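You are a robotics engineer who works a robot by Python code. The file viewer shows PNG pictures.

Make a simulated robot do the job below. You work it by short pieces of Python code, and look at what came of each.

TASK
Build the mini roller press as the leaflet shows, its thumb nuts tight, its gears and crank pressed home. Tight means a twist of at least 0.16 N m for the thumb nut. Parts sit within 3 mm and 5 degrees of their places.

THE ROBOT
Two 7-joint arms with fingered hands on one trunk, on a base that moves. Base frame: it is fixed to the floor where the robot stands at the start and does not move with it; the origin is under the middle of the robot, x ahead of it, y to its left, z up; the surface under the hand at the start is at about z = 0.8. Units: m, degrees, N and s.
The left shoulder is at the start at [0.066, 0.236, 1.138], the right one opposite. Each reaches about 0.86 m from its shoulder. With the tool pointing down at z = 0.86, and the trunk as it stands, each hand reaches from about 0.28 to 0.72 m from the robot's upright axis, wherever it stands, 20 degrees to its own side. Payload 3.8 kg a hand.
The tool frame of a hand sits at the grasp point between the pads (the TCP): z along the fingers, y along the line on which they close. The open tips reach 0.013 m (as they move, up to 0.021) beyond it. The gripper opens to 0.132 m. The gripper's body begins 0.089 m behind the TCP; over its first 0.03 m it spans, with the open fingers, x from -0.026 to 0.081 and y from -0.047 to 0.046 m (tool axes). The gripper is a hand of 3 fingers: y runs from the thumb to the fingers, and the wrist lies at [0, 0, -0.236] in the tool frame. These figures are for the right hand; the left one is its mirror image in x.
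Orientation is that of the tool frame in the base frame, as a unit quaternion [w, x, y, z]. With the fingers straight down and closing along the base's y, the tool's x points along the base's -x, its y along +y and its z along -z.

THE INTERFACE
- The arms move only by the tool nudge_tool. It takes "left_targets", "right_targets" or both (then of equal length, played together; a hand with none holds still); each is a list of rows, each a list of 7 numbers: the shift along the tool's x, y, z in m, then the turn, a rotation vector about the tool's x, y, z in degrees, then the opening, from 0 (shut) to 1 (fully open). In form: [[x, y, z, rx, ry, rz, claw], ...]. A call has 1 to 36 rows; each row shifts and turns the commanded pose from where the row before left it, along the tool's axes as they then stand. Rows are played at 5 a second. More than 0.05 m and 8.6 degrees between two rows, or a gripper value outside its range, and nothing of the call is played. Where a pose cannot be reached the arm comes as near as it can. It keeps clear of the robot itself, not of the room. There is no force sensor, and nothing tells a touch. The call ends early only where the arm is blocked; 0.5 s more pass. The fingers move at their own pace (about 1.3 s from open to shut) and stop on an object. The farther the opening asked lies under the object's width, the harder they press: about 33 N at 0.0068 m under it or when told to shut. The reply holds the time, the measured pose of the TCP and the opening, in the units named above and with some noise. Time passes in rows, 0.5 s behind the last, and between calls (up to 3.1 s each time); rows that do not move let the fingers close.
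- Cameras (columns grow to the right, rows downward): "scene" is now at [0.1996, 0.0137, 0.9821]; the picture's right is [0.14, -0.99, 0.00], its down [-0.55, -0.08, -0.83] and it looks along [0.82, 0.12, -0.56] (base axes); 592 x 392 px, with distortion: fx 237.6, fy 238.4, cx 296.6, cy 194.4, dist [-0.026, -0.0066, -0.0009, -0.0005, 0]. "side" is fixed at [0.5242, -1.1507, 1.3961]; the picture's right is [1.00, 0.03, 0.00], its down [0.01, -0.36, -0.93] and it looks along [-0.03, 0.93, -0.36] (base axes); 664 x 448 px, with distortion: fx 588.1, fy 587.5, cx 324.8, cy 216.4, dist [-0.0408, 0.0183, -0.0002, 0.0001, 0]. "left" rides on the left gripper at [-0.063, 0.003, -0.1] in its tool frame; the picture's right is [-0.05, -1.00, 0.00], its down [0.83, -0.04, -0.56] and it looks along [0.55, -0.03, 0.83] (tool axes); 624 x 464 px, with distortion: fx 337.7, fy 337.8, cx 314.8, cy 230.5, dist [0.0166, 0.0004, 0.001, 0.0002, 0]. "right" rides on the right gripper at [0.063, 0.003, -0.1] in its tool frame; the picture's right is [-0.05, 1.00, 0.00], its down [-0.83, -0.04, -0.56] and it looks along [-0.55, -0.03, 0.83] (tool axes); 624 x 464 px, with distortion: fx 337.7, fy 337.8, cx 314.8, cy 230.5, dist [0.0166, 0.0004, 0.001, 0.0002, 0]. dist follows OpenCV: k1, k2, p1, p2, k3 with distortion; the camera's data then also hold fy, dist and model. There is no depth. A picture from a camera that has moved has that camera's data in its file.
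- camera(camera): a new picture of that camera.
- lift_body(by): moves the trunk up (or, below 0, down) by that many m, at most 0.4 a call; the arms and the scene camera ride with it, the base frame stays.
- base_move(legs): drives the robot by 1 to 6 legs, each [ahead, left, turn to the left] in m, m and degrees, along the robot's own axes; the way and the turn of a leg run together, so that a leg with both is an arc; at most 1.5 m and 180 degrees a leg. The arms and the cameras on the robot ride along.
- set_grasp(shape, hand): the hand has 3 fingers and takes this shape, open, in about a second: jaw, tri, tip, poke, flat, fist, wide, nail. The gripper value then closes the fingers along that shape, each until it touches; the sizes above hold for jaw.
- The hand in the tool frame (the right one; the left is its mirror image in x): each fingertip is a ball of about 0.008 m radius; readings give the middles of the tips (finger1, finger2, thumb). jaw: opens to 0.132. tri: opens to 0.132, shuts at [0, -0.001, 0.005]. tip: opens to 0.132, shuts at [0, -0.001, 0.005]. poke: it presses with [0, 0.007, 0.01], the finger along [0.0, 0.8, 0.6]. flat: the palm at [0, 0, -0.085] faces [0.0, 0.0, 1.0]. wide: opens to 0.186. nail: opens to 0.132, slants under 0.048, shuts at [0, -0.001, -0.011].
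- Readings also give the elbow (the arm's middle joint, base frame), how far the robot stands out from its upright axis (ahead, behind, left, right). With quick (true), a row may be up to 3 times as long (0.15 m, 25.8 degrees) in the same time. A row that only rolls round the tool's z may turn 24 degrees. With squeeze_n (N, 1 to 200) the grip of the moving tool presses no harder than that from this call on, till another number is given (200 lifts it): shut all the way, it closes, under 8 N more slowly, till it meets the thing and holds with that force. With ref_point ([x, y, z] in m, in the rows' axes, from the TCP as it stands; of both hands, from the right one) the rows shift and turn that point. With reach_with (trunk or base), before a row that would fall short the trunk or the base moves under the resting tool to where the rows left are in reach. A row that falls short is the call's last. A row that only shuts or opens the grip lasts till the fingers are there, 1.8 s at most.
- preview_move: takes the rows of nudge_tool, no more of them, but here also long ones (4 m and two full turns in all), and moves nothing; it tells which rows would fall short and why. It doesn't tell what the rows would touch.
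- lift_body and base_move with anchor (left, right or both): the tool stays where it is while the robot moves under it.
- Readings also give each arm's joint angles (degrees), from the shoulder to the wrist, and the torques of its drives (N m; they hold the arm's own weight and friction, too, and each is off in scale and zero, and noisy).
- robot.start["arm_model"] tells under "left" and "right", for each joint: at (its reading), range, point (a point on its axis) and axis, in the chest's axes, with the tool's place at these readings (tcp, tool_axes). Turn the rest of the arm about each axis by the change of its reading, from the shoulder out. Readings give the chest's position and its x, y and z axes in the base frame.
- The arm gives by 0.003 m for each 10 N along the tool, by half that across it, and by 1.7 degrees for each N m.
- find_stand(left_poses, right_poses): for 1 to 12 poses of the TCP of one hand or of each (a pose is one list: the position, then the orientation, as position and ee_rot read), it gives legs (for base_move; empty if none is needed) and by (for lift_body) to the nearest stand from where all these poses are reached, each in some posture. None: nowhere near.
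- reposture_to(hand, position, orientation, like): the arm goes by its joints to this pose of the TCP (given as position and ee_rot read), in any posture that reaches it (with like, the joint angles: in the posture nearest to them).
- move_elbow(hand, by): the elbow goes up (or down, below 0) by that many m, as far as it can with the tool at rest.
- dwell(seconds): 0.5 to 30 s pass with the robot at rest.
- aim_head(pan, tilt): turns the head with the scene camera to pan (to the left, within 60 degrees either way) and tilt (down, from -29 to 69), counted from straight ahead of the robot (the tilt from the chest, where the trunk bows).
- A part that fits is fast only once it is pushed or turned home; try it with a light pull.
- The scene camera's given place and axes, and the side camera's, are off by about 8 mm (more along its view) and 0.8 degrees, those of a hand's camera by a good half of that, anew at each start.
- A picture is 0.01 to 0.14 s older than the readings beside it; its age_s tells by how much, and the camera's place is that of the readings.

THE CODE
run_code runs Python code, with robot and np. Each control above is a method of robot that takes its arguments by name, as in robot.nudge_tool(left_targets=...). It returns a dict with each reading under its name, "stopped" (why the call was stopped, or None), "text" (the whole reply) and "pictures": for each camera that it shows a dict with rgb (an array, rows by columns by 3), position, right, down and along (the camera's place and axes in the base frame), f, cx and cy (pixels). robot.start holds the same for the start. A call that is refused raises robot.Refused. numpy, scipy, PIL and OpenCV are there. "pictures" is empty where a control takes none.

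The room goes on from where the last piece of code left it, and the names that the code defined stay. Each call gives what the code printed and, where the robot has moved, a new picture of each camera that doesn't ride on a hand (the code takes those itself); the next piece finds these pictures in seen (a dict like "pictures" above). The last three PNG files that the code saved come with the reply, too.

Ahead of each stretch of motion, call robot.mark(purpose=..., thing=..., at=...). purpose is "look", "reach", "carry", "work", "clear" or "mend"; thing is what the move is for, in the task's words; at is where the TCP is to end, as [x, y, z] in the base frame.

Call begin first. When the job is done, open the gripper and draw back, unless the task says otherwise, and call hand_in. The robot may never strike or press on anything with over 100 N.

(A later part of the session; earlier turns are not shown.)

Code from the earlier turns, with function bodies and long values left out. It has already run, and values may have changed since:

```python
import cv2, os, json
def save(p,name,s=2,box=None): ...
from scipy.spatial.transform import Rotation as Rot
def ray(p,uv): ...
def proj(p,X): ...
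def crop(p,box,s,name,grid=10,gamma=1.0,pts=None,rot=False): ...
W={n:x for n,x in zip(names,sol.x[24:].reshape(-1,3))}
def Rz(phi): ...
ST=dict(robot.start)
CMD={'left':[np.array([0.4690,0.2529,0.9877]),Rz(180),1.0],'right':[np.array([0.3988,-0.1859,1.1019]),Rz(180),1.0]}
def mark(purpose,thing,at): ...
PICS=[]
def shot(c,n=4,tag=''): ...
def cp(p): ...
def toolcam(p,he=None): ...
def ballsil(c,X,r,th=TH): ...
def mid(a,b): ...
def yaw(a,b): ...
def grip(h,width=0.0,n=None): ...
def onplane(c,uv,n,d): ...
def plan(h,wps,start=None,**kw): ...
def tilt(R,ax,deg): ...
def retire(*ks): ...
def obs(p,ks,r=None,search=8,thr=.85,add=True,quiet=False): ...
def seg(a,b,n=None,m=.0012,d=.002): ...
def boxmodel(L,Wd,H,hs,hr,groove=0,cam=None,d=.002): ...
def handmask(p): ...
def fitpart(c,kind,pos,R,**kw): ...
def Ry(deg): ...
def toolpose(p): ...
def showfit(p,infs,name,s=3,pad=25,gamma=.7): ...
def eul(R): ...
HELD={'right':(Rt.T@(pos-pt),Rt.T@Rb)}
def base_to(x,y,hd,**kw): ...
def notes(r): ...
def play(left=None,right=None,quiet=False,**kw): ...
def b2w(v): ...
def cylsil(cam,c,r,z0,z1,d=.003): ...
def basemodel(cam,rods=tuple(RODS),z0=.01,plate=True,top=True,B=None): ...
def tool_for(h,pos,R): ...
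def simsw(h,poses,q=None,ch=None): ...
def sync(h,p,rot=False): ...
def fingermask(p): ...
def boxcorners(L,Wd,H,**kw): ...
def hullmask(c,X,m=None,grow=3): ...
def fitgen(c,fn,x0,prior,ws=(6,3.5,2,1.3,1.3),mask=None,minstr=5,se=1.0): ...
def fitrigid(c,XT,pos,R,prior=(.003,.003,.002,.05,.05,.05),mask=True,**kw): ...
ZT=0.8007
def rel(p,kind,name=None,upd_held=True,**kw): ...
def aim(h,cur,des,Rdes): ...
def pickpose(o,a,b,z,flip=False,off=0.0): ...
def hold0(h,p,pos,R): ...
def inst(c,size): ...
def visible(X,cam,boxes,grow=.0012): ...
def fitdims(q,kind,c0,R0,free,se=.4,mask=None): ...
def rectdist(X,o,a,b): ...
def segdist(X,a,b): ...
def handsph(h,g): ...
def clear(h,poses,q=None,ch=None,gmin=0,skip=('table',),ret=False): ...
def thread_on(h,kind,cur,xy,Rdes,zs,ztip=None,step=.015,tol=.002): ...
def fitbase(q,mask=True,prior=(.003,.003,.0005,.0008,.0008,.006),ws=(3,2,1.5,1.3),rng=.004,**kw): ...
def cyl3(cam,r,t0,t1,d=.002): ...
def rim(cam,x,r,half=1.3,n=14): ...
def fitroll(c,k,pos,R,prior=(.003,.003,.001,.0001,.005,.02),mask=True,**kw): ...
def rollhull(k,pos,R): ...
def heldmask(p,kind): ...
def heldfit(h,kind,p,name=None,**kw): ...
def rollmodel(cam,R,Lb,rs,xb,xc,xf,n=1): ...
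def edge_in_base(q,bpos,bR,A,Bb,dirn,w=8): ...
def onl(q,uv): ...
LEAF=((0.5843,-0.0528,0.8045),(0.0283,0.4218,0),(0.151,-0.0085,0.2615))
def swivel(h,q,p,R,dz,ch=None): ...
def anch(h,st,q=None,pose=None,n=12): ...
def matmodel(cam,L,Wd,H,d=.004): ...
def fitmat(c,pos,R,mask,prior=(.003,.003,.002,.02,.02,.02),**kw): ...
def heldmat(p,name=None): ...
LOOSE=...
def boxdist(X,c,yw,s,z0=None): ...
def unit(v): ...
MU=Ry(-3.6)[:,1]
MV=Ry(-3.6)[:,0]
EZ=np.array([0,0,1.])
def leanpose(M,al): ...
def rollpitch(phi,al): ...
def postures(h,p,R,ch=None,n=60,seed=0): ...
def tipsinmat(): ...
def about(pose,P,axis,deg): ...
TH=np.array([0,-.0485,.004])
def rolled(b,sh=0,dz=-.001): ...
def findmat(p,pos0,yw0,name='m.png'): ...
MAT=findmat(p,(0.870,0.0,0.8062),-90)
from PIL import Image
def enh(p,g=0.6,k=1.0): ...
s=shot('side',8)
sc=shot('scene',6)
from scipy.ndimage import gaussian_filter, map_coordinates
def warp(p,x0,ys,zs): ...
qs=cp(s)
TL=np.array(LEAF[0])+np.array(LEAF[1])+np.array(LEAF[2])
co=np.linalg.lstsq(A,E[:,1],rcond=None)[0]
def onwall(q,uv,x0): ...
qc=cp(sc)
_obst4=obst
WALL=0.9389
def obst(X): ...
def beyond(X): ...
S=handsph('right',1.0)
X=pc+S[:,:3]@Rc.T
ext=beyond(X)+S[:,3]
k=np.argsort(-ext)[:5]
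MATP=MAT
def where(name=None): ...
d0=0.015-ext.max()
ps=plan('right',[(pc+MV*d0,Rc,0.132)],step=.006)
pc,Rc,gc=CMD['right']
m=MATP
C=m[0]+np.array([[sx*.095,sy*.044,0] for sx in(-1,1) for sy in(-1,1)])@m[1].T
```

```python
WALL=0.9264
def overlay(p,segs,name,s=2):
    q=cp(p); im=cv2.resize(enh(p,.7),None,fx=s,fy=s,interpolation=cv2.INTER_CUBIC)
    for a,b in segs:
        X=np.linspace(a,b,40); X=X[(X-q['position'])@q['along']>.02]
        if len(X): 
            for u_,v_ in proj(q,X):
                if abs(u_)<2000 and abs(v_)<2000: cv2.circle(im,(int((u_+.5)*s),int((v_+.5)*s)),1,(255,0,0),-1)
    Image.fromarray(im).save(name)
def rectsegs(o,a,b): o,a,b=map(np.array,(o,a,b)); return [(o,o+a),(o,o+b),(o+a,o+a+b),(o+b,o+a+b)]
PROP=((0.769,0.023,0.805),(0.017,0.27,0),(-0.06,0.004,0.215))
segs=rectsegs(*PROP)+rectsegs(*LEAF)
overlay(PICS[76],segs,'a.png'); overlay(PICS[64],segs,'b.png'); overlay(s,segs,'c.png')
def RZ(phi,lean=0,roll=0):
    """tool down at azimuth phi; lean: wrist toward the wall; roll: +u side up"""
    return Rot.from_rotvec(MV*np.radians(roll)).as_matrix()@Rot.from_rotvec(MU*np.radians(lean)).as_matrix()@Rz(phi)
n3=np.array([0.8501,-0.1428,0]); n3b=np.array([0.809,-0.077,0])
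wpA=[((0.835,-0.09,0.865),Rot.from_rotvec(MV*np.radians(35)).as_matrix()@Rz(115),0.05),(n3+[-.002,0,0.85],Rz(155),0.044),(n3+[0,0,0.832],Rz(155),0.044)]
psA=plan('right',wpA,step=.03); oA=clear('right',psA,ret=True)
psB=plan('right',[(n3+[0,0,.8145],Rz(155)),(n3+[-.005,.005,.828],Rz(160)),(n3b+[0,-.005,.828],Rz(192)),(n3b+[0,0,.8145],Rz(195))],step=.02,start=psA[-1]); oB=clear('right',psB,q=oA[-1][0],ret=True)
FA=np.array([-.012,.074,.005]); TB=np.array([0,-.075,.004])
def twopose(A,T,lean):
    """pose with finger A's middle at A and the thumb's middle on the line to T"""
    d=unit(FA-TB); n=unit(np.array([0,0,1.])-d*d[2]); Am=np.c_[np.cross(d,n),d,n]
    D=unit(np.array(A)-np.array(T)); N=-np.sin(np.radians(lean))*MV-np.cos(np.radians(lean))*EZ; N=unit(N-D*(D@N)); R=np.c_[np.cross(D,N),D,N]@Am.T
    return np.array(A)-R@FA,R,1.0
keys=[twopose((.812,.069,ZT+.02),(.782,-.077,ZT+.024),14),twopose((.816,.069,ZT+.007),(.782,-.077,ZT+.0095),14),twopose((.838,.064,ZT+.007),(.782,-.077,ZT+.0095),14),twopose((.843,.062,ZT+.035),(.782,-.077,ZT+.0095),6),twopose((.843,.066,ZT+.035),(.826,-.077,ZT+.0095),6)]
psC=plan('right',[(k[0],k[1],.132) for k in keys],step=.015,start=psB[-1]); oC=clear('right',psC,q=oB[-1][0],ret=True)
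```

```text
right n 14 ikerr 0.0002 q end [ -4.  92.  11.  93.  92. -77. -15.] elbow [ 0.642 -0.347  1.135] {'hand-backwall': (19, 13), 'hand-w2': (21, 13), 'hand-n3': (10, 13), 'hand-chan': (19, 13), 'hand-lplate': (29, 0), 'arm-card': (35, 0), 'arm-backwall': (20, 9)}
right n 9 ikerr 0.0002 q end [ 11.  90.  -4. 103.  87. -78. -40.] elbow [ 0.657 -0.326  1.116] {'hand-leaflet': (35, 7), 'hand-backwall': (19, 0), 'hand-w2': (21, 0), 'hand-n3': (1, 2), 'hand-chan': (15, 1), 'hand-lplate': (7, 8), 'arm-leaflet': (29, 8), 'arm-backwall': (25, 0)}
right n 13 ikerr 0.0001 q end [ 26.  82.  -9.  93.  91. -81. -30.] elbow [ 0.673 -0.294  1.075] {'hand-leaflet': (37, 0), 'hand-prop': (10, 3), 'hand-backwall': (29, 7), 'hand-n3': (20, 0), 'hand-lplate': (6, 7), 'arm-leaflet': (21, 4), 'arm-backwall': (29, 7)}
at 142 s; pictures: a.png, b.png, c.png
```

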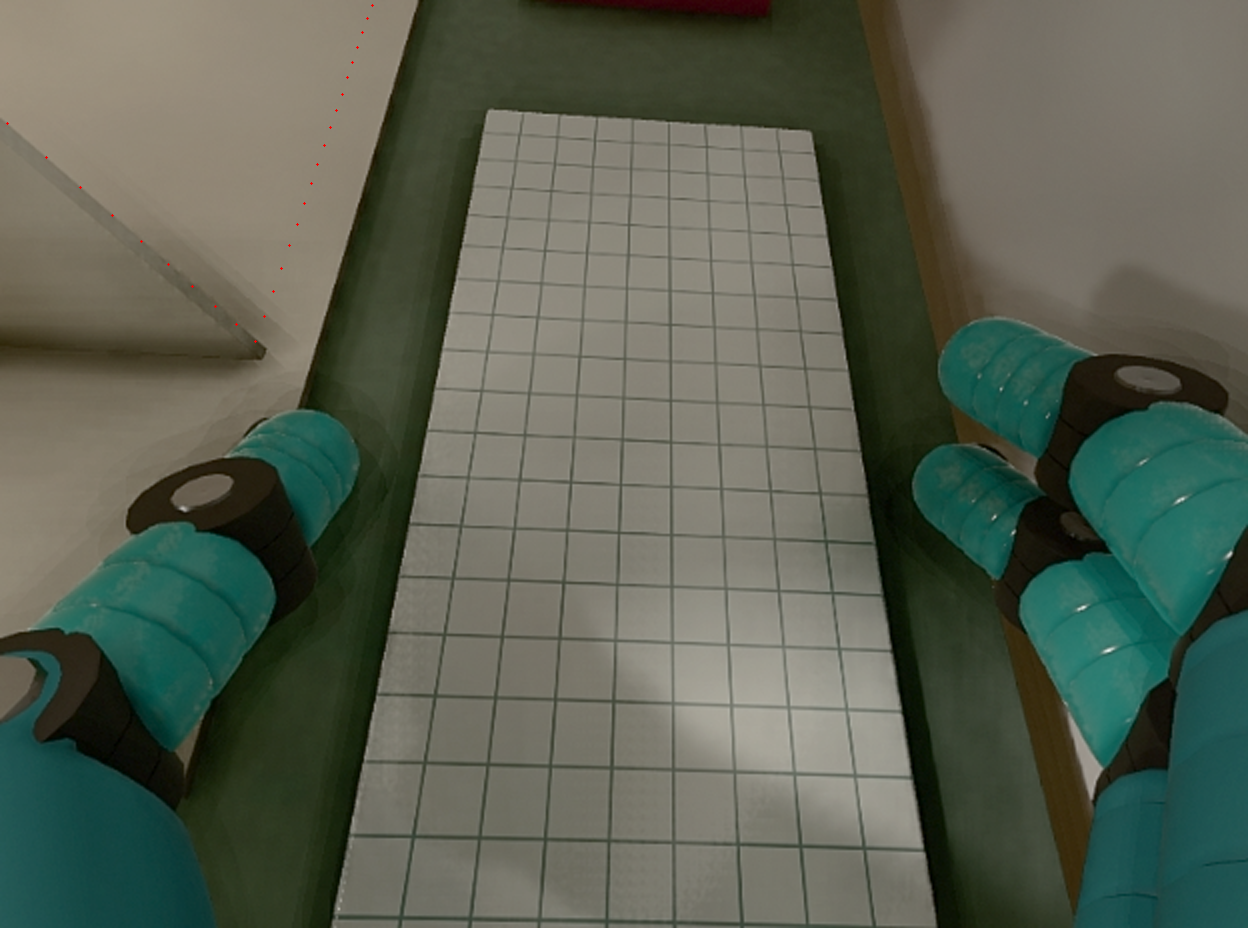

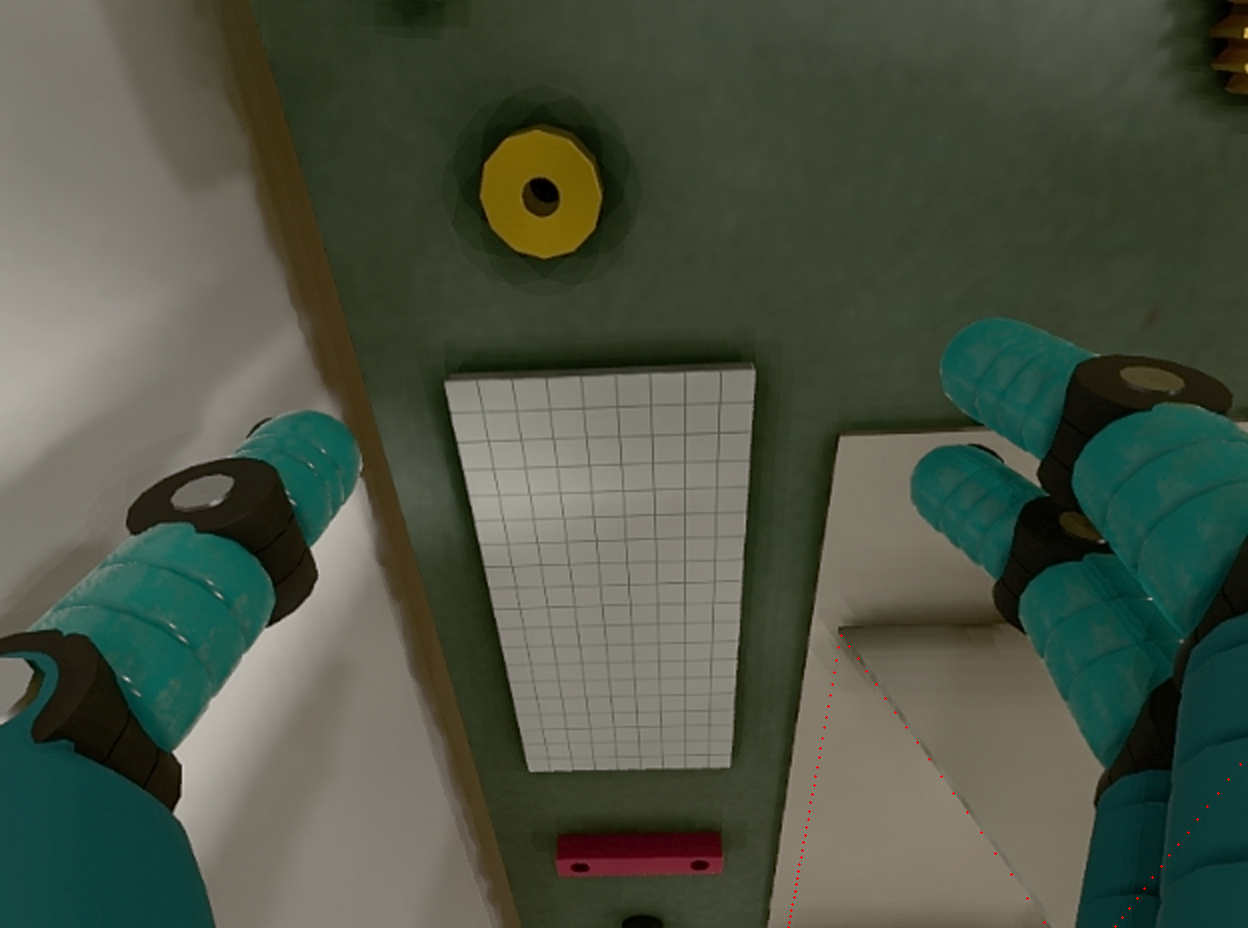

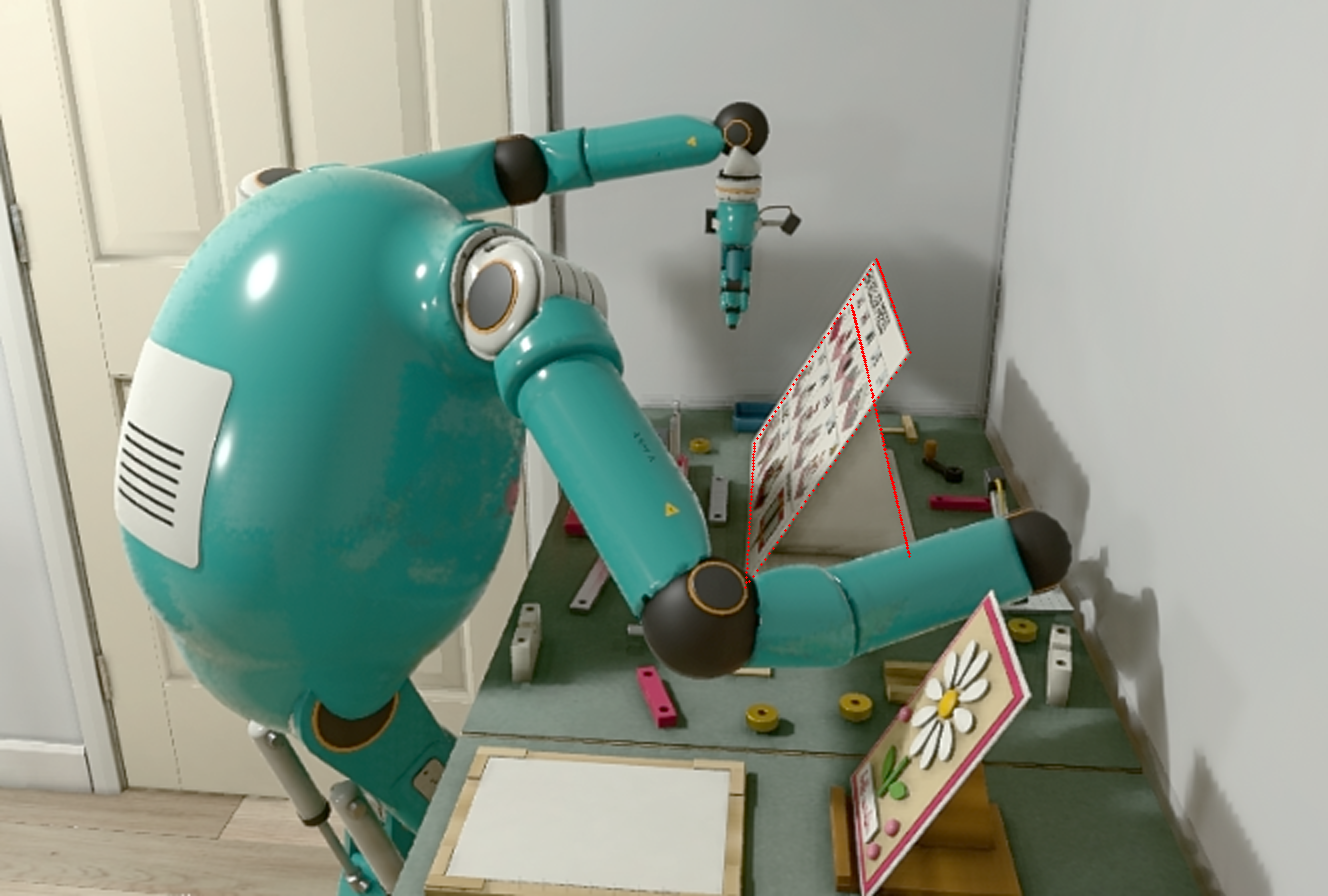

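```python
mark('mend','thumb nut (as a rest for the mat)',n3+[0,0,.8145])
play(right=psA)
p=shot('right',2); q=cp(p)
d=obs(p,['n3'],add=False); print(d); 
save(p,'a.png',2)
```

```text
right t 145.3 pos [ 0.8492 -0.1435  0.8316] err mm [-0.9 -0.7 -0.4] rot err [-0.06  0.25 -0.07] w 0.0446 q [-4.8, 91.9, 11.0, 93.3, 91.7, -77.3, -14.6] elb [0.6434, -0.3474, 1.1329] tq [4.08, 15.79, 5.11, 0.79, -0.27, 0.11, 0.14]
91 n3 dpx [-0.8 -3. ] dmm [-1.3  0.3] r 4.28 inl 1.00
{'n3': array([ 0.8488, -0.1425,  0.8145])}
at 145 s; pictures: scene, side, a.png
```

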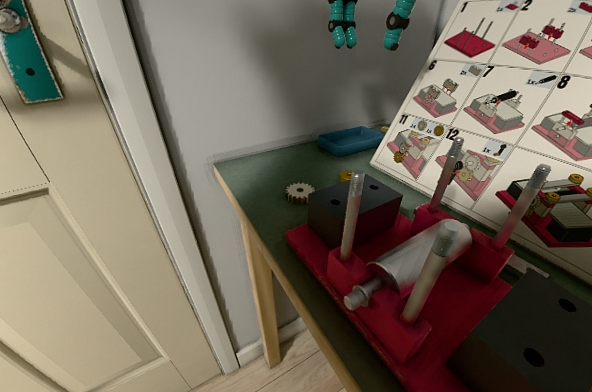

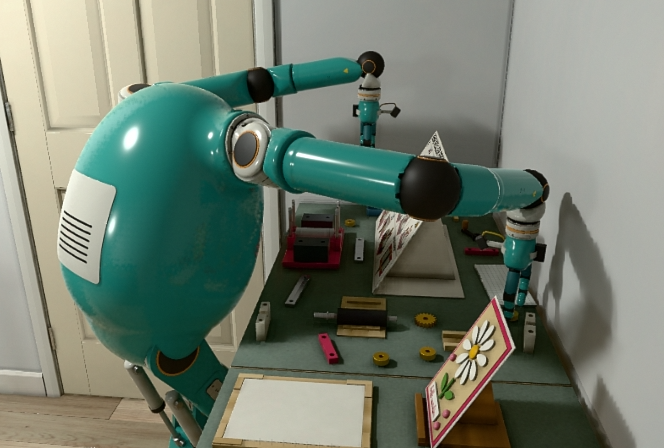

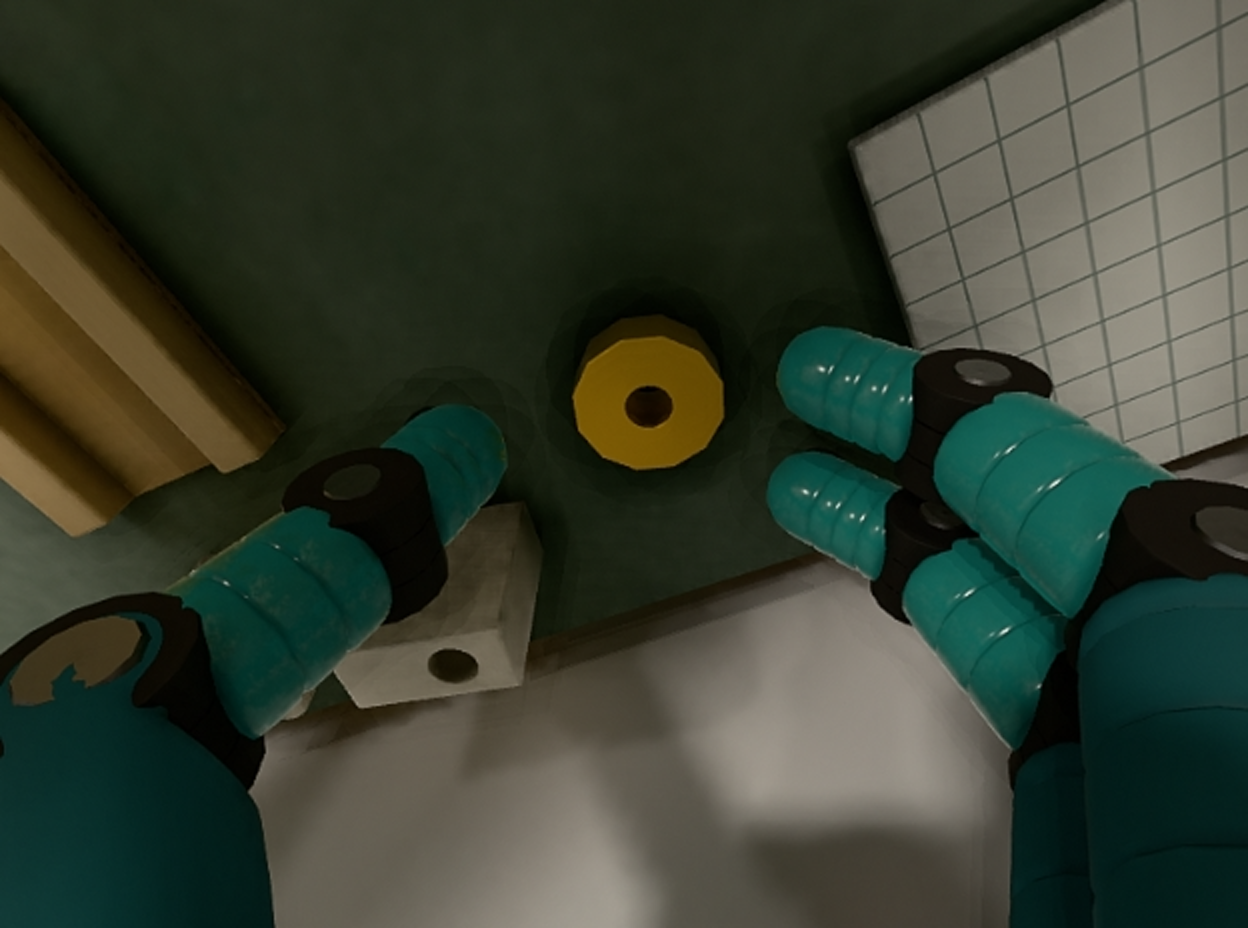

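```python
THB=TH; TH=ballsil.__defaults__[0]
pt,Rt=toolpose(p); R1=Rz(155)
off=CMD['right'][0]-pt; print(off)
g1=d['n3']+off-R1[:,1]*.002; g1[2]=0.8165
play(right=plan('right',[(g1,R1)],step=.008))
grip('right',0.0,10)
p=shot('right'); save(p,'a.png',2)
R2=Rz(195); g2=n3b+off-R2[:,1]*.002; g2[2]=0.8168
ps=plan('right',[(g1+[-.003,.003,.012],Rz(158)),(g2+[0,-.004,.012],Rz(192)),(g2,R2)],step=.02,blend=.008)
play(right=ps)
p=shot('right'); save(p,'b.png',2)
```

```text
[0.0013 0.0016 0.0004]
right t 146.4 pos [ 0.8489 -0.1444  0.8168] err mm [-0.4 -1.7  0.3] rot err [-0.04  0.36 -0.07] w 0.0449 q [-3.1, 91.4, 7.4, 93.0, 91.1, -75.2, -14.6] elb [0.6399, -0.348, 1.1289] tq [4.85, 16.15, 4.81, 0.12, -0.31, 0.06, 0.07]
width 0.0202 tips [[0.0111, 0.0183, 0.0058], [-0.0119, 0.0187, 0.005], [0.0001, -0.0172, 0.004]]
right t 149.8 pos [ 0.8102 -0.0781  0.8183] err mm [-0.6 -0.8  1.5] rot err [ 0.07  0.36 -0.05] w 0.0195 q [10.9, 90.5, -3.7, 102.7, 87.2, -78.0, -40.7] elb [0.6547, -0.3243, 1.1167] tq [5.89, 16.49, 5.02, 0.49, -0.3, 0.03, 0.06]
at 150 s; pictures: scene, side, a.png, b.png
```

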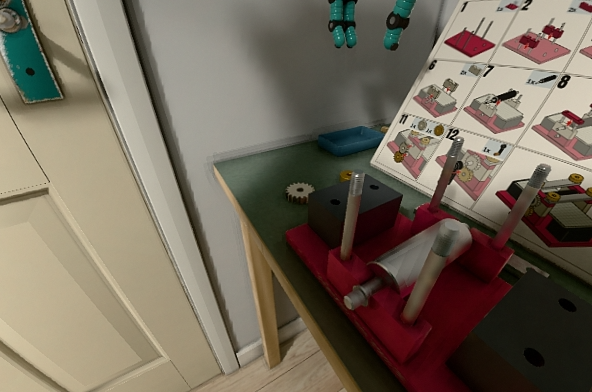

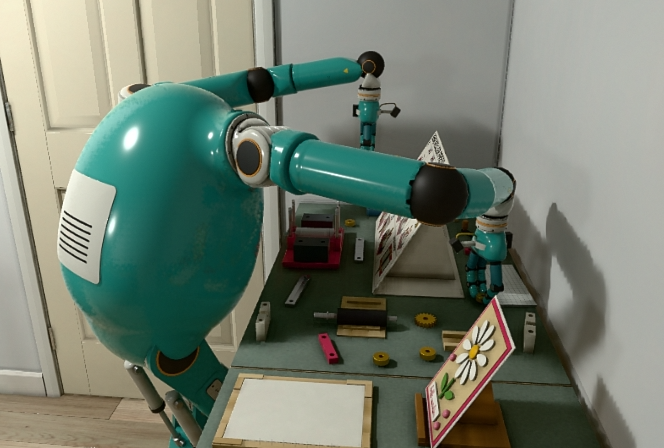

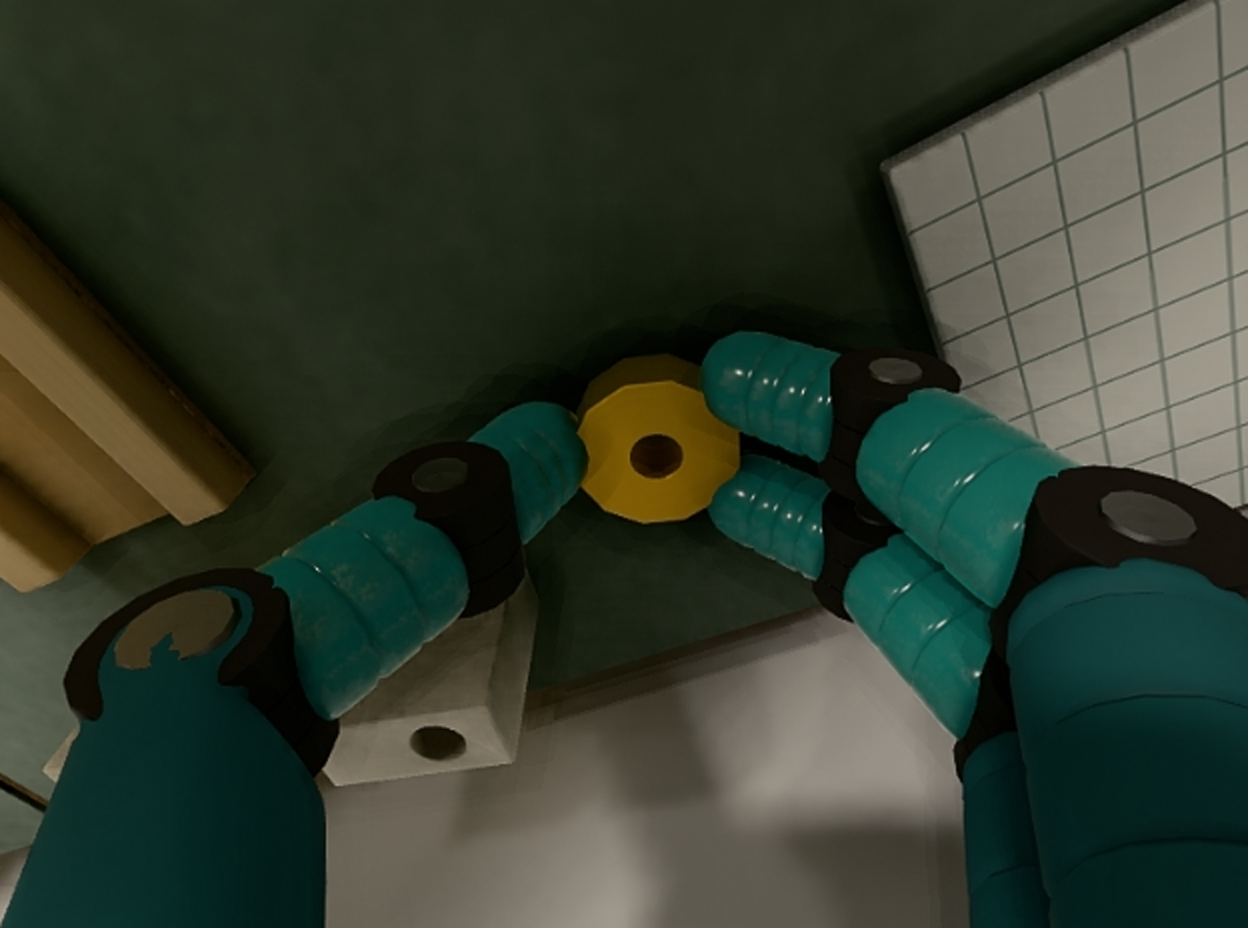

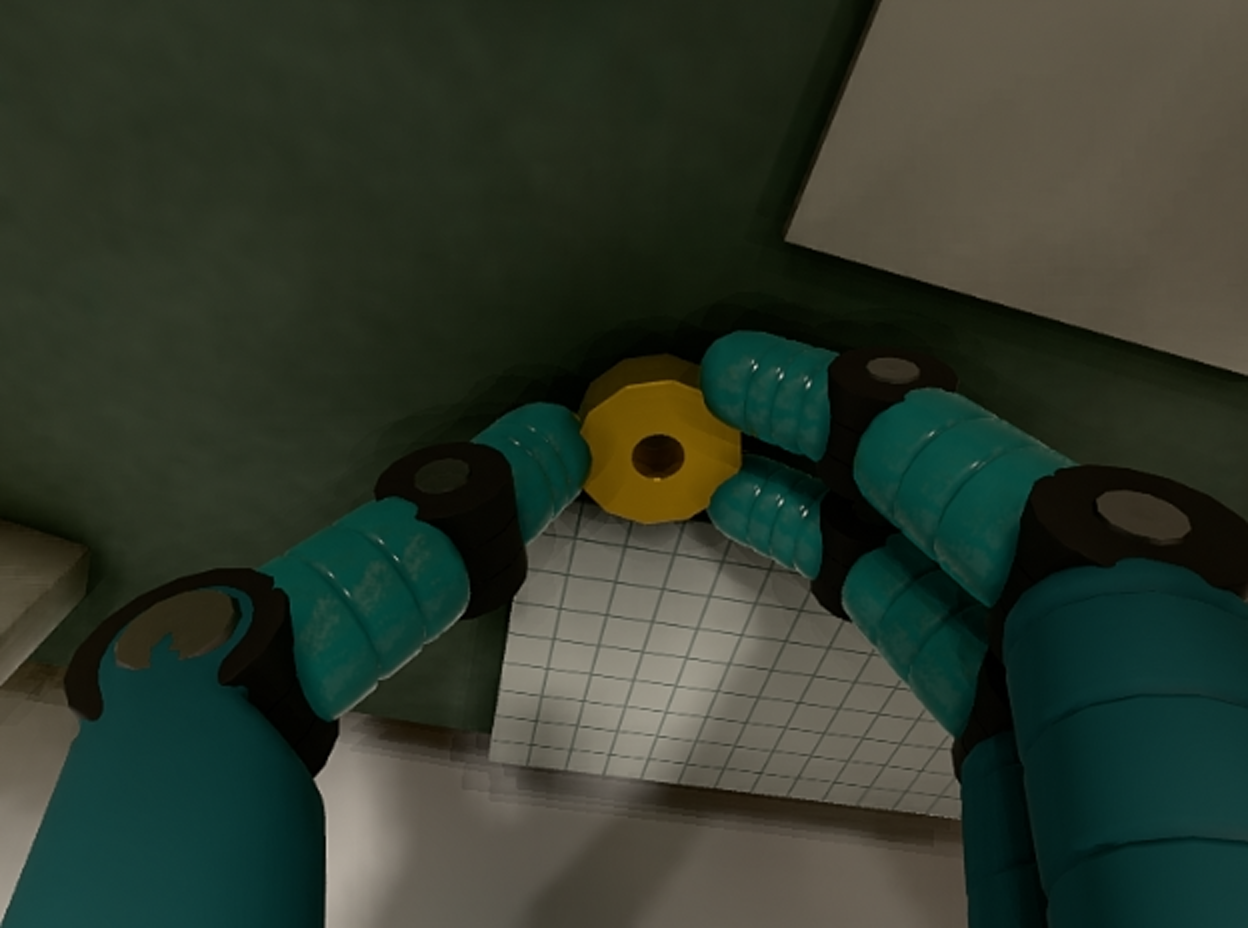

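```python
pc,Rc,gc=CMD['right']
LOOSE['n3']=((0.809,-0.077),0,(.026,.026,.014)); LOOSE['mat']=((0.8706,0.0005),-89.56,(.19,.088,.006))
k0=twopose((.812,.069,ZT+.018),(.781,-.077,ZT+.021),13)
k00=twopose((.812,.066,ZT+.028),(.783,-.08,ZT+.032),12)
mark('mend','mat',k0[0])
ps=[(pc,Rc,.033/.132)]*2+plan('right',[(pc+[0,.002,.017],Rc,.036),(k00[0],k00[1],.132),(k0[0],k0[1],.132)],step=.014,start=(pc,Rc,.033/.132),blend=.008)
clear('right',ps[3:]); print(len(ps))
play(right=ps)
p=shot('right',2); q=cp(p); W['n3']=np.array([.809,-.077,.8145]); d=obs(p,['n3'],add=False); print(d)
MAT=findmat(p,(0.8706,0.0005,0.8066),-89.56)
pt,Rt=toolpose(p); print('tips',pt+np.array(ST['right_fingertips'])@Rt.T)
```

```text
right n 9 ikerr 0.0001 q end [ 36.  79. -17.  92.  91. -94. -19.] elbow [ 0.685 -0.264  1.064] {'hand-leaflet': (34, 0), 'hand-prop': (9, 8), 'hand-backwall': (40, 8), 'hand-n3': (7, 0), 'hand-lplate': (13, 8), 'hand-mat': (10, 8), 'arm-leaflet': (19, 6), 'arm-backwall': (40, 8)}
12
right t 153.5 pos [ 0.7921 -0.0049  0.8262] err mm [ 0.4 -1.9  0.3] rot err [-0.07  0.04 -0.06] w 0.1318 q [35.8, 78.8, -16.1, 92.1, 91.2, -93.7, -18.4] elb [0.6852, -0.266, 1.0632] tq [7.64, 17.18, 5.22, 2.11, -0.04, 0.07, 0.03]
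94 n3 dpx [4.9 0.7] dmm [0.6 1.7] r 4.33 inl 1.00
{'n3': array([ 0.8096, -0.0753,  0.8145])}
mat [0.8704 0.0011 0.8073] [-89.47   0.13   0.04] inl 0.94 tool [ 0.791  -0.0039  0.8273]
tips [[ 0.7883  0.0713  0.8256]
 [ 0.8114  0.0686  0.8194]
 [ 0.7803 -0.078   0.8229]]
at 154 s; pictures: scene, side, m.png
```

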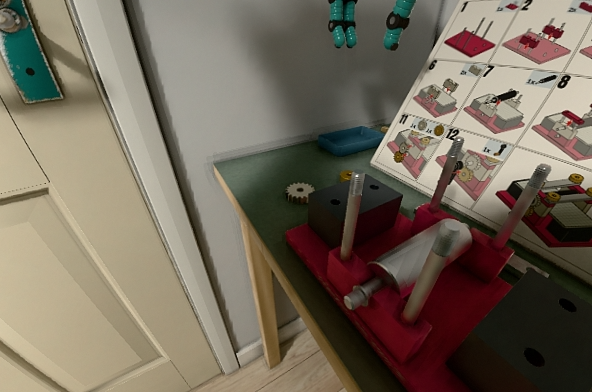

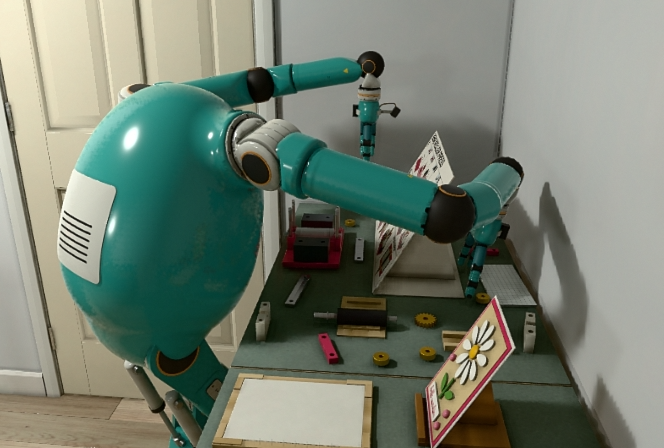

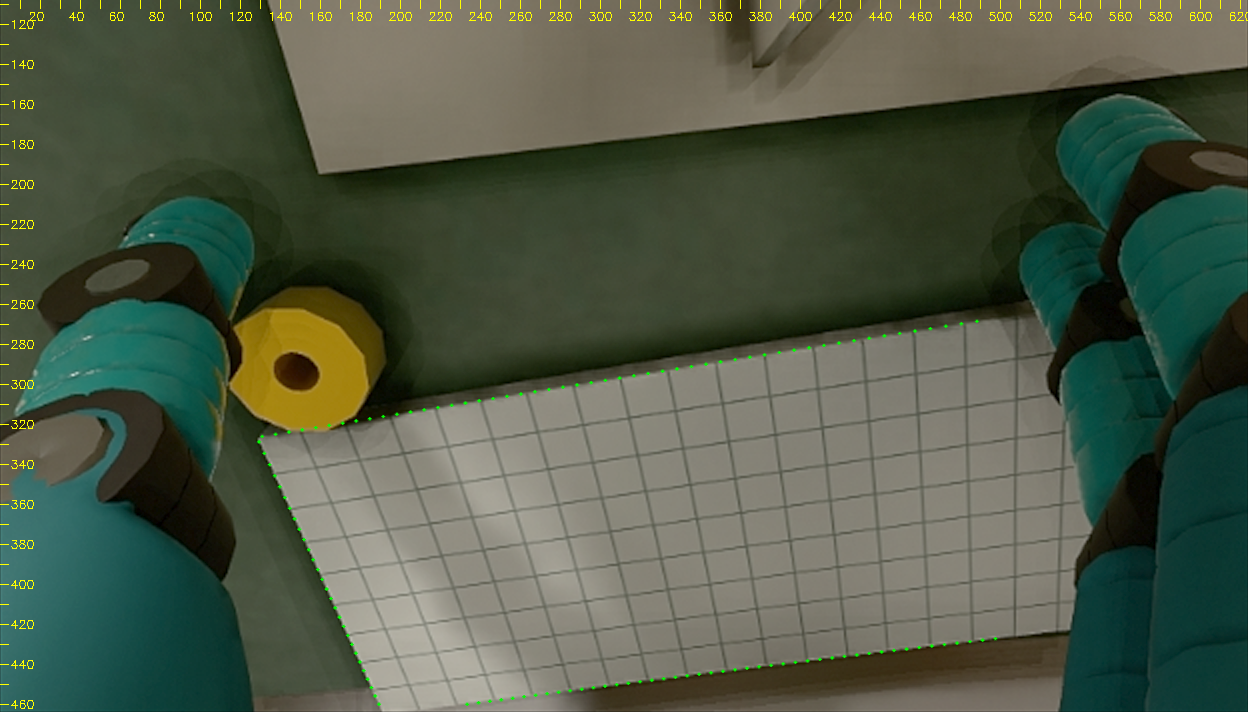

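```python
T0=np.array([.782,-.0765,ZT+.0105])
ks=[twopose((.815,.068,ZT+.0075),T0,13),twopose((.831,.066,ZT+.0075),T0,13),twopose((.8335,.0655,ZT+.004),T0,13),twopose((.838,.0645,ZT+.004),T0,13)]
ps=plan('right',[(k[0],k[1]) for k in ks],step=.005,astep=3,blend=.002); clear('right',ps)
play(right=ps)
def matnow(p,guess,name='m.png',prior=(.006,.004,.003,.01,.01,.05)):
    q=cp(p); pos,R,inf=fitrigid(q,matmodel(np.zeros(3),.19,.088,.006,d=.003),guess[0],guess[1],prior=prior,mask=fingermask(p),ws=(14,8,5,3,2,1.3))
    pt,Rt=toolpose(p); HELD['right']=(Rt.T@(pos-pt),Rt.T@R); C=pos+np.array([[sx*.095,sy*.044,0] for sx in(-1,1) for sy in(-1,1)])@R.T
    print('mat',pos,eul(R),'inl %.2f'%inf['inl'],'corners beyond edge',np.round(beyond(C)*1000,1),'z',np.round((C[:,2]-ZT)*1000,1),'tool-cmd',np.round((pt-CMD['right'][0])*1000,1)); tipsinmat()
    if name: showfit(q,[inf],name,2,pad=200)
    return pos,R
p=shot('right',2); MAT=matnow(p,(np.array([.8815,.001,.8065]),Ry(-93.3))); print(ST['right_fingertips'])
```

```text
right n 8 ikerr 0.0001 q end [ 37.  77. -17.  88.  89. -93. -12.] elbow [ 0.686 -0.259  1.056] {'hand-prop': (8, 2), 'hand-backwall': (28, 7), 'hand-n3': (2, 7), 'hand-lplate': (6, 7), 'hand-mat': (-10, 6), 'arm-leaflet': (21, 0), 'arm-backwall': (28, 7)}
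right t 155.5 pos [ 0.8046 -0.0036  0.8155] err mm [-1.4 -0.7  1.9] rot err [0.3  0.09 0.44] w 0.1318 q [36.3, 77.4, -16.8, 89.0, 89.8, -92.5, -11.7] elb [0.6889, -0.2613, 1.0557] tq [7.0, 17.61, 4.51, -0.25, -1.01, 0.24, 0.3]
mat [0.8771 0.0015 0.81  ] [-93.56   0.12   0.17] inl 0.96 corners beyond edge [-85.8   2.2 -85.7   2.3] z [9.4 9.6 9.  9.2] tool-cmd [-1.  -0.4  2.2]
tips in mat frame (mm; z from its top) [[-65.8, -67.1, 2.7], [-60.8, -44.4, -3.3], [82.0, -89.6, 3.2]]
[[0.0118, 0.0741, 0.0048], [-0.0122, 0.0745, 0.0056], [-0.0001, -0.0749, 0.0041]]
at 156 s; pictures: scene, side, m.png
```

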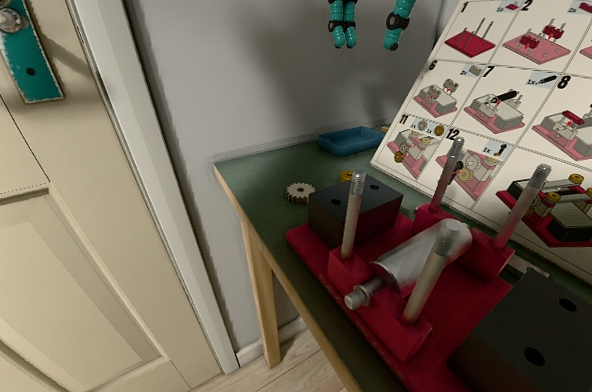

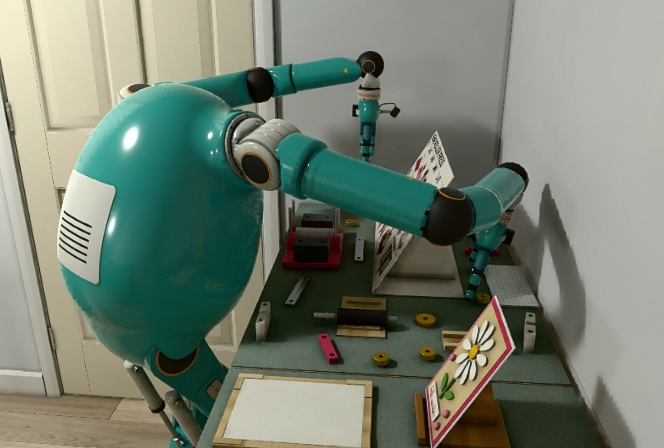

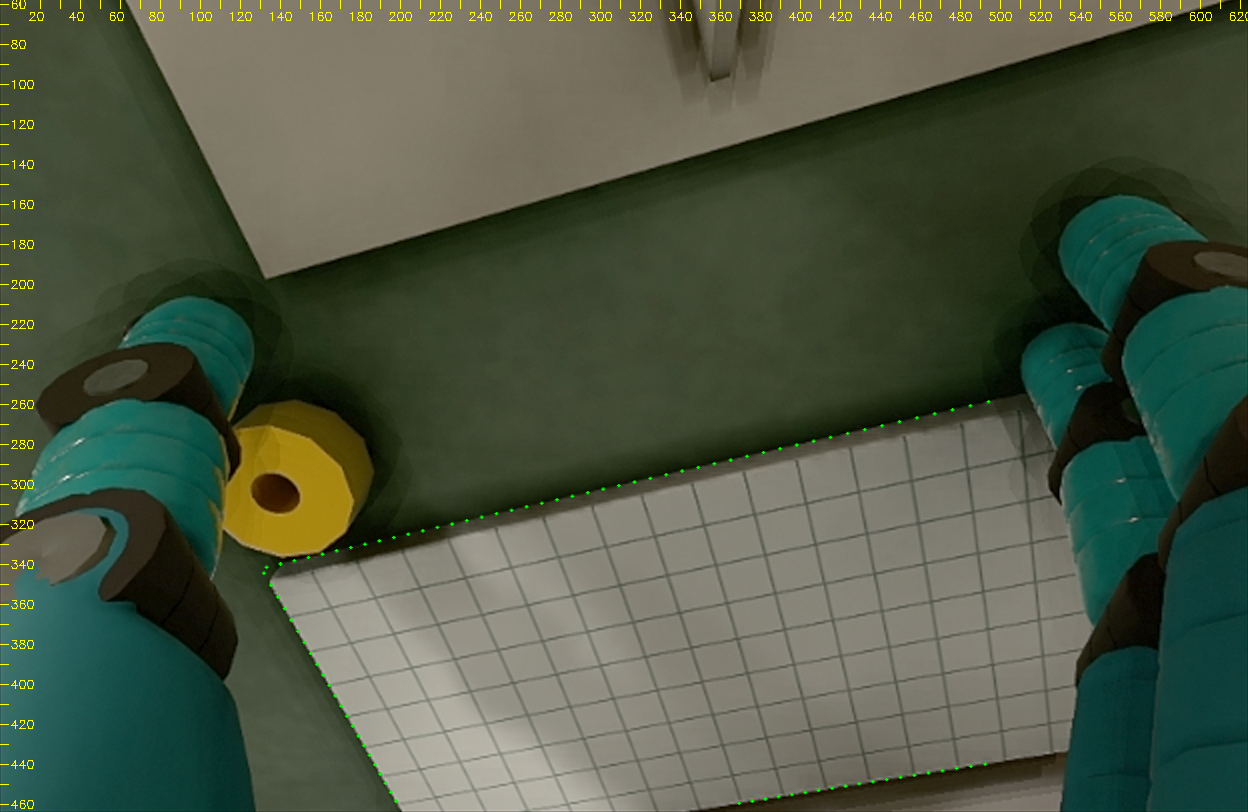

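```python
from scipy.optimize import least_squares
def gridfit(c,p,pos,R,prior=(.004,.004,.003,.03,.03,.03),extra=None):
    g=np.log(p['rgb'].astype(float).mean(2)+5); ridge=gaussian_filter(g,3)-gaussian_filter(g,.8); m=fingermask(p)
    if extra is not None: m=m|extra
    sx=np.linspace(-.095,.095,20)[1:-1]; sy=np.linspace(-.044,.044,10)[1:-1]
    P=[(x,y+d,0) for x in sx for y in np.linspace(-.044,.044,10)[:-1] for d in(.0035,.0065)]; Nn=[(1,0,0)]*len(P); n1=len(P)
    P+=[(x+d,y,0) for y in sy for x in np.linspace(-.095,.095,20)[:-1] for d in(.0035,.0065)]; Nn+=[(0,1,0)]*(len(P)-n1); P=np.array(P); Nn=np.array(Nn,float)
    x=np.zeros(6); fn=lambda x,P:pos+x[:3]+P@(Rot.from_rotvec(x[3:]).as_matrix()@R).T
    for w in(.003,.002,.001,.001):
        ts=np.linspace(-w,w,41); U=np.array([proj(c,fn(x,P+Nn*t)) for t in ts]); V=map_coordinates(ridge,[U[...,1],U[...,0]],order=1,cval=-1); k=V.argmax(0); i=np.arange(len(P))
        uv=U[k,i]; ok=(V[k,i]>.03)&(k>0)&(k<40)&(map_coordinates(m.astype(float),[uv[:,1],uv[:,0]],order=0,cval=1)==0)
        T=proj(c,fn(x,P+Nn[:,[1,0,2]]*.001))-proj(c,fn(x,P)); T/=np.linalg.norm(T,axis=1)[:,None]; N2=np.c_[-T[:,1],T[:,0]]
        res=lambda x:np.r_[((proj(c,fn(x,P[ok]))-uv[ok])*N2[ok]).sum(1),x/np.array(prior)*.5]
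        x=least_squares(res,x,loss='soft_l1',f_scale=.5,x_scale=np.array(prior)).x
    e=res(x)[:-6]; return pos+x[:3],Rot.from_rotvec(x[3:]).as_matrix()@R,dict(n=int(ok.sum()),med=np.median(np.abs(e)),uv=proj(c,fn(x,P[ok])))
def matnow(p,guess,name='m.png',prior=(.004,.004,.003,.03,.03,.03),search=(-.003,0,.003)):
    q=cp(p); best=None
    for d in search:
        r_=gridfit(q,p,guess[0]+guess[1][:,1]*d,guess[1],prior)
        sc_=r_[2]['n']/(.2+r_[2]['med'])
        if best is None or sc_>best[0]: best=(sc_,r_)
    pos,R,inf=best[1]
    pt,Rt=toolpose(p); HELD['right']=(Rt.T@(pos-pt),Rt.T@R); C=pos+np.array([[sx*.095,sy*.044,0] for sx in(-1,1) for sy in(-1,1)])@R.T
    print('mat',pos,eul(R),'n %d med %.2f'%(inf['n'],inf['med']),'corners beyond edge',np.round(beyond(C)*1000,1),'z',np.round((C[:,2]-ZT)*1000,1),'tool-cmd',np.round((pt-CMD['right'][0])*1000,1)); tipsinmat()
    if name: overlay(p,[(C[0],C[1]),(C[1],C[3]),(C[3],C[2]),(C[2],C[0])],name)
    return pos,R
MAT=matnow(p,(np.array([.881,.0015,.807]),Ry(-93.56)))
for i,gs in((94,(.8704,.0011,.8068,-89.47)),(73,(.8503,.0038,.8058,-93.6))):
    pp=PICS[i]; r_=gridfit(cp(pp),pp,np.array(gs[:3]),Ry(gs[3])); pt,Rt=toolpose(pp); print(i,r_[0],eul(r_[1]),r_[2]['n'],r_[2]['med'],'in tool',Rt.T@(r_[0]-pt))
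```

```text
mat [0.8818 0.0015 0.8074] [-93.54   0.1   -0.17] n 223 med 0.21 corners beyond edge [-81.2   6.8 -81.1   6.9] z [7.  6.7 6.7 6.4] tool-cmd [-1.  -0.4  2.2]
tips in mat frame (mm; z from its top) [[-65.6, -71.8, 5.0], [-60.6, -49.0, -0.9], [82.2, -94.2, 5.2]]
94 [0.8705 0.0011 0.8076] [-89.56   0.09   0.05] 531 0.21288340846361226 in tool [-0.0806  0.0153  0.0017]
73 [0.8504 0.0036 0.8063] [-93.53  -0.    -0.03] 515 0.20708093879566333 in tool [ 0.0003 -0.0002  0.0075]
at 156 s; pictures: m.png
```

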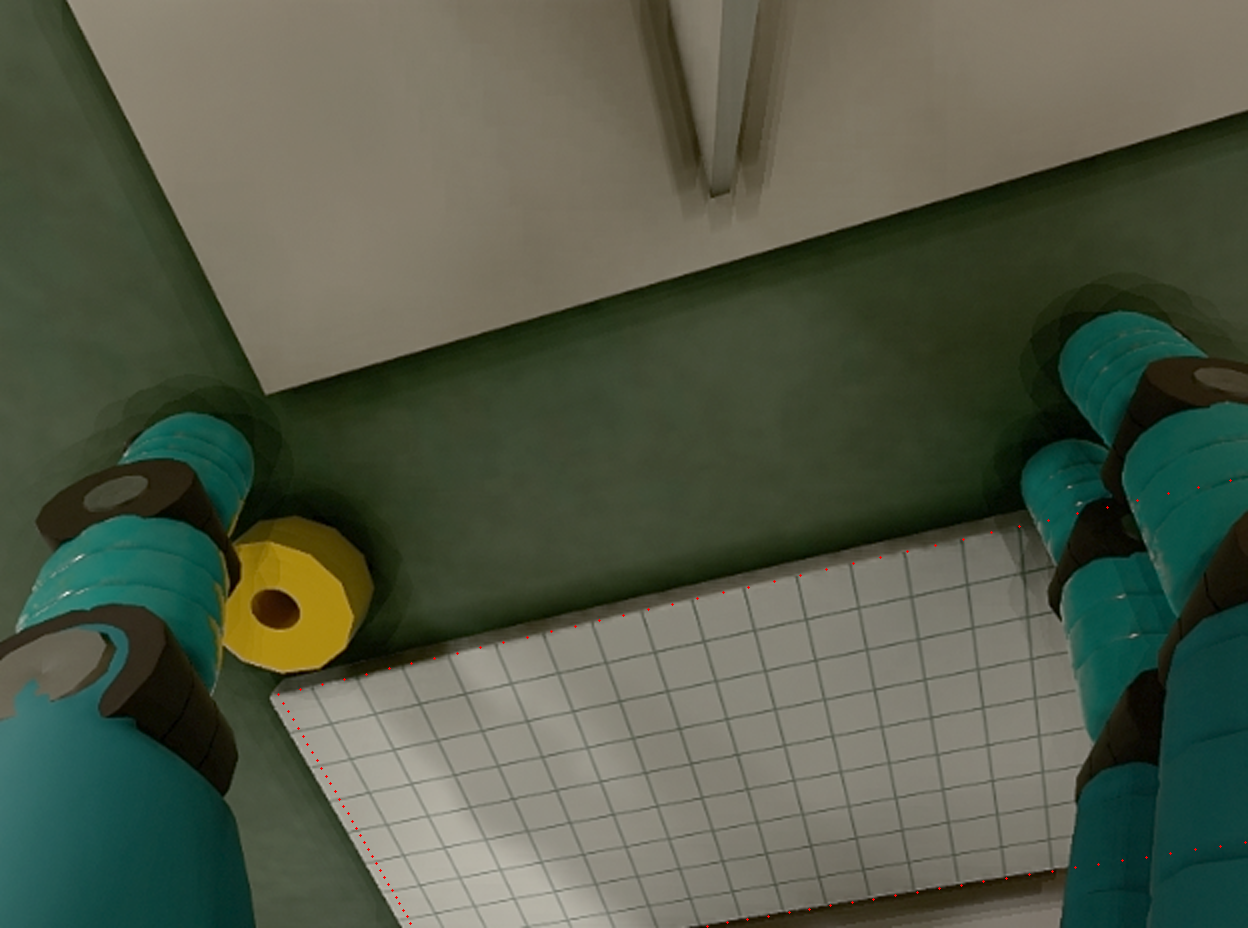

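```python
E0=np.array([0.9189,0,ZT]); O=.0068
def vz(v,z,y): return np.array([0.9189+0.0627*y+v/.998,y,ZT+z])
def fingerat(b,dl,delta,n0=.0051):
    br=np.radians(b); l=(O-.006*np.sin(br))/np.cos(br); n=n0-.0063*np.radians(b+dl); t=.088-l+.0063-delta
    return -t*np.cos(br)+n*np.sin(br), t*np.sin(br)+n*np.cos(br)
def matat(b):
    br=np.radians(b); l=(O-.006*np.sin(br))/np.cos(br); Q=Rot.from_rotvec(MU*br).as_matrix()
    return E0+MU*.0015+Q@(MV*(l-.044)+EZ*.006),Q@Ry(-93.56)
def zpose(b,lean,delta,Tx,Tz=.0098,dz=0):
    v,z=fingerat(b,13-lean,delta); T=np.array([Tx,-.0765,ZT+Tz]); A=vz(v,z+dz,.064)
    for _ in range(5): A=vz(v,z+dz,T[1]+np.sqrt(.1495**2-(A[0]-T[0])**2-(A[2]-T[2])**2))
    return twopose(A,T,lean)
lift=[zpose(0,12.5,.004,.782,dz=-.0005),zpose(2,11.5,.004,.782),zpose(6,10,.004,.783),zpose(11,8,.004,.784),zpose(16,6.5,.004,.785),zpose(19,5.5,.004,.786)]
sweep=[zpose(19,5.5-2*f,.004,.786+(.8245-.786)*f) for f in(.12,.35,.6,.82,.95,1)]
o=clear('right',lift+sweep,ret=True); print(lift[0][0]-CMD['right'][0])
play(right=lift)
p=shot('right'); MAT=matnow(p,matat(18.5),'a.png',search=(0,))
up=MAT[1][:,2]; tiltdeg=np.degrees(np.arccos(up[2])); print('tilt',tiltdeg)
r_=gridfit(cp(p),p,*matat(18.5)); ok=r_[2]['n']>120 and r_[2]['med']<.4 and tiltdeg>16.5
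print(ok)
if ok:
    play(right=sweep); p=shot('right'); MAT=matnow(p,MAT,'b.png',search=(0,))
```

```text
right n 12 ikerr 0.0002 q end [ 29.  82. -11.  94.  87. -82. -25.] elbow [ 0.676 -0.288  1.073] {'hand-leaflet': (38, 5), 'hand-prop': (10, 3), 'hand-backwall': (30, 0), 'hand-n3': (-13, 9), 'hand-lplate': (7, 0), 'hand-mat': (-9, 0), 'arm-leaflet': (19, 5), 'arm-backwall': (30, 0)}
[ 0.0001 -0.0025 -0.0001]
right t 157.2 pos [ 0.8049 -0.0066  0.8254] err mm [-4.  -0.  -0.1] rot err [-0.03  0.51  0.76] w 0.1316 q [22.1, 84.4, -7.6, 101.1, 88.5, -78.0, -7.7] elb [0.6675, -0.306, 1.087] tq [6.43, 18.89, 6.2, -1.42, -1.14, 0.78, 0.35]
mat [0.883  0.0035 0.8179] [-93.57   0.03 -16.08] n 387 med 0.19 corners beyond edge [-78.4   6.1 -78.3   6.2] z [29.4  5.  29.3  4.9] tool-cmd [-3.8 -0.9  1.4]
tips in mat frame (mm; z from its top) [[-58.9, -73.1, -4.5], [-51.5, -50.6, -1.8], [87.2, -89.1, -31.8]]
tilt 16.083571238766094
False
at 157 s; pictures: scene, side, a.png
```

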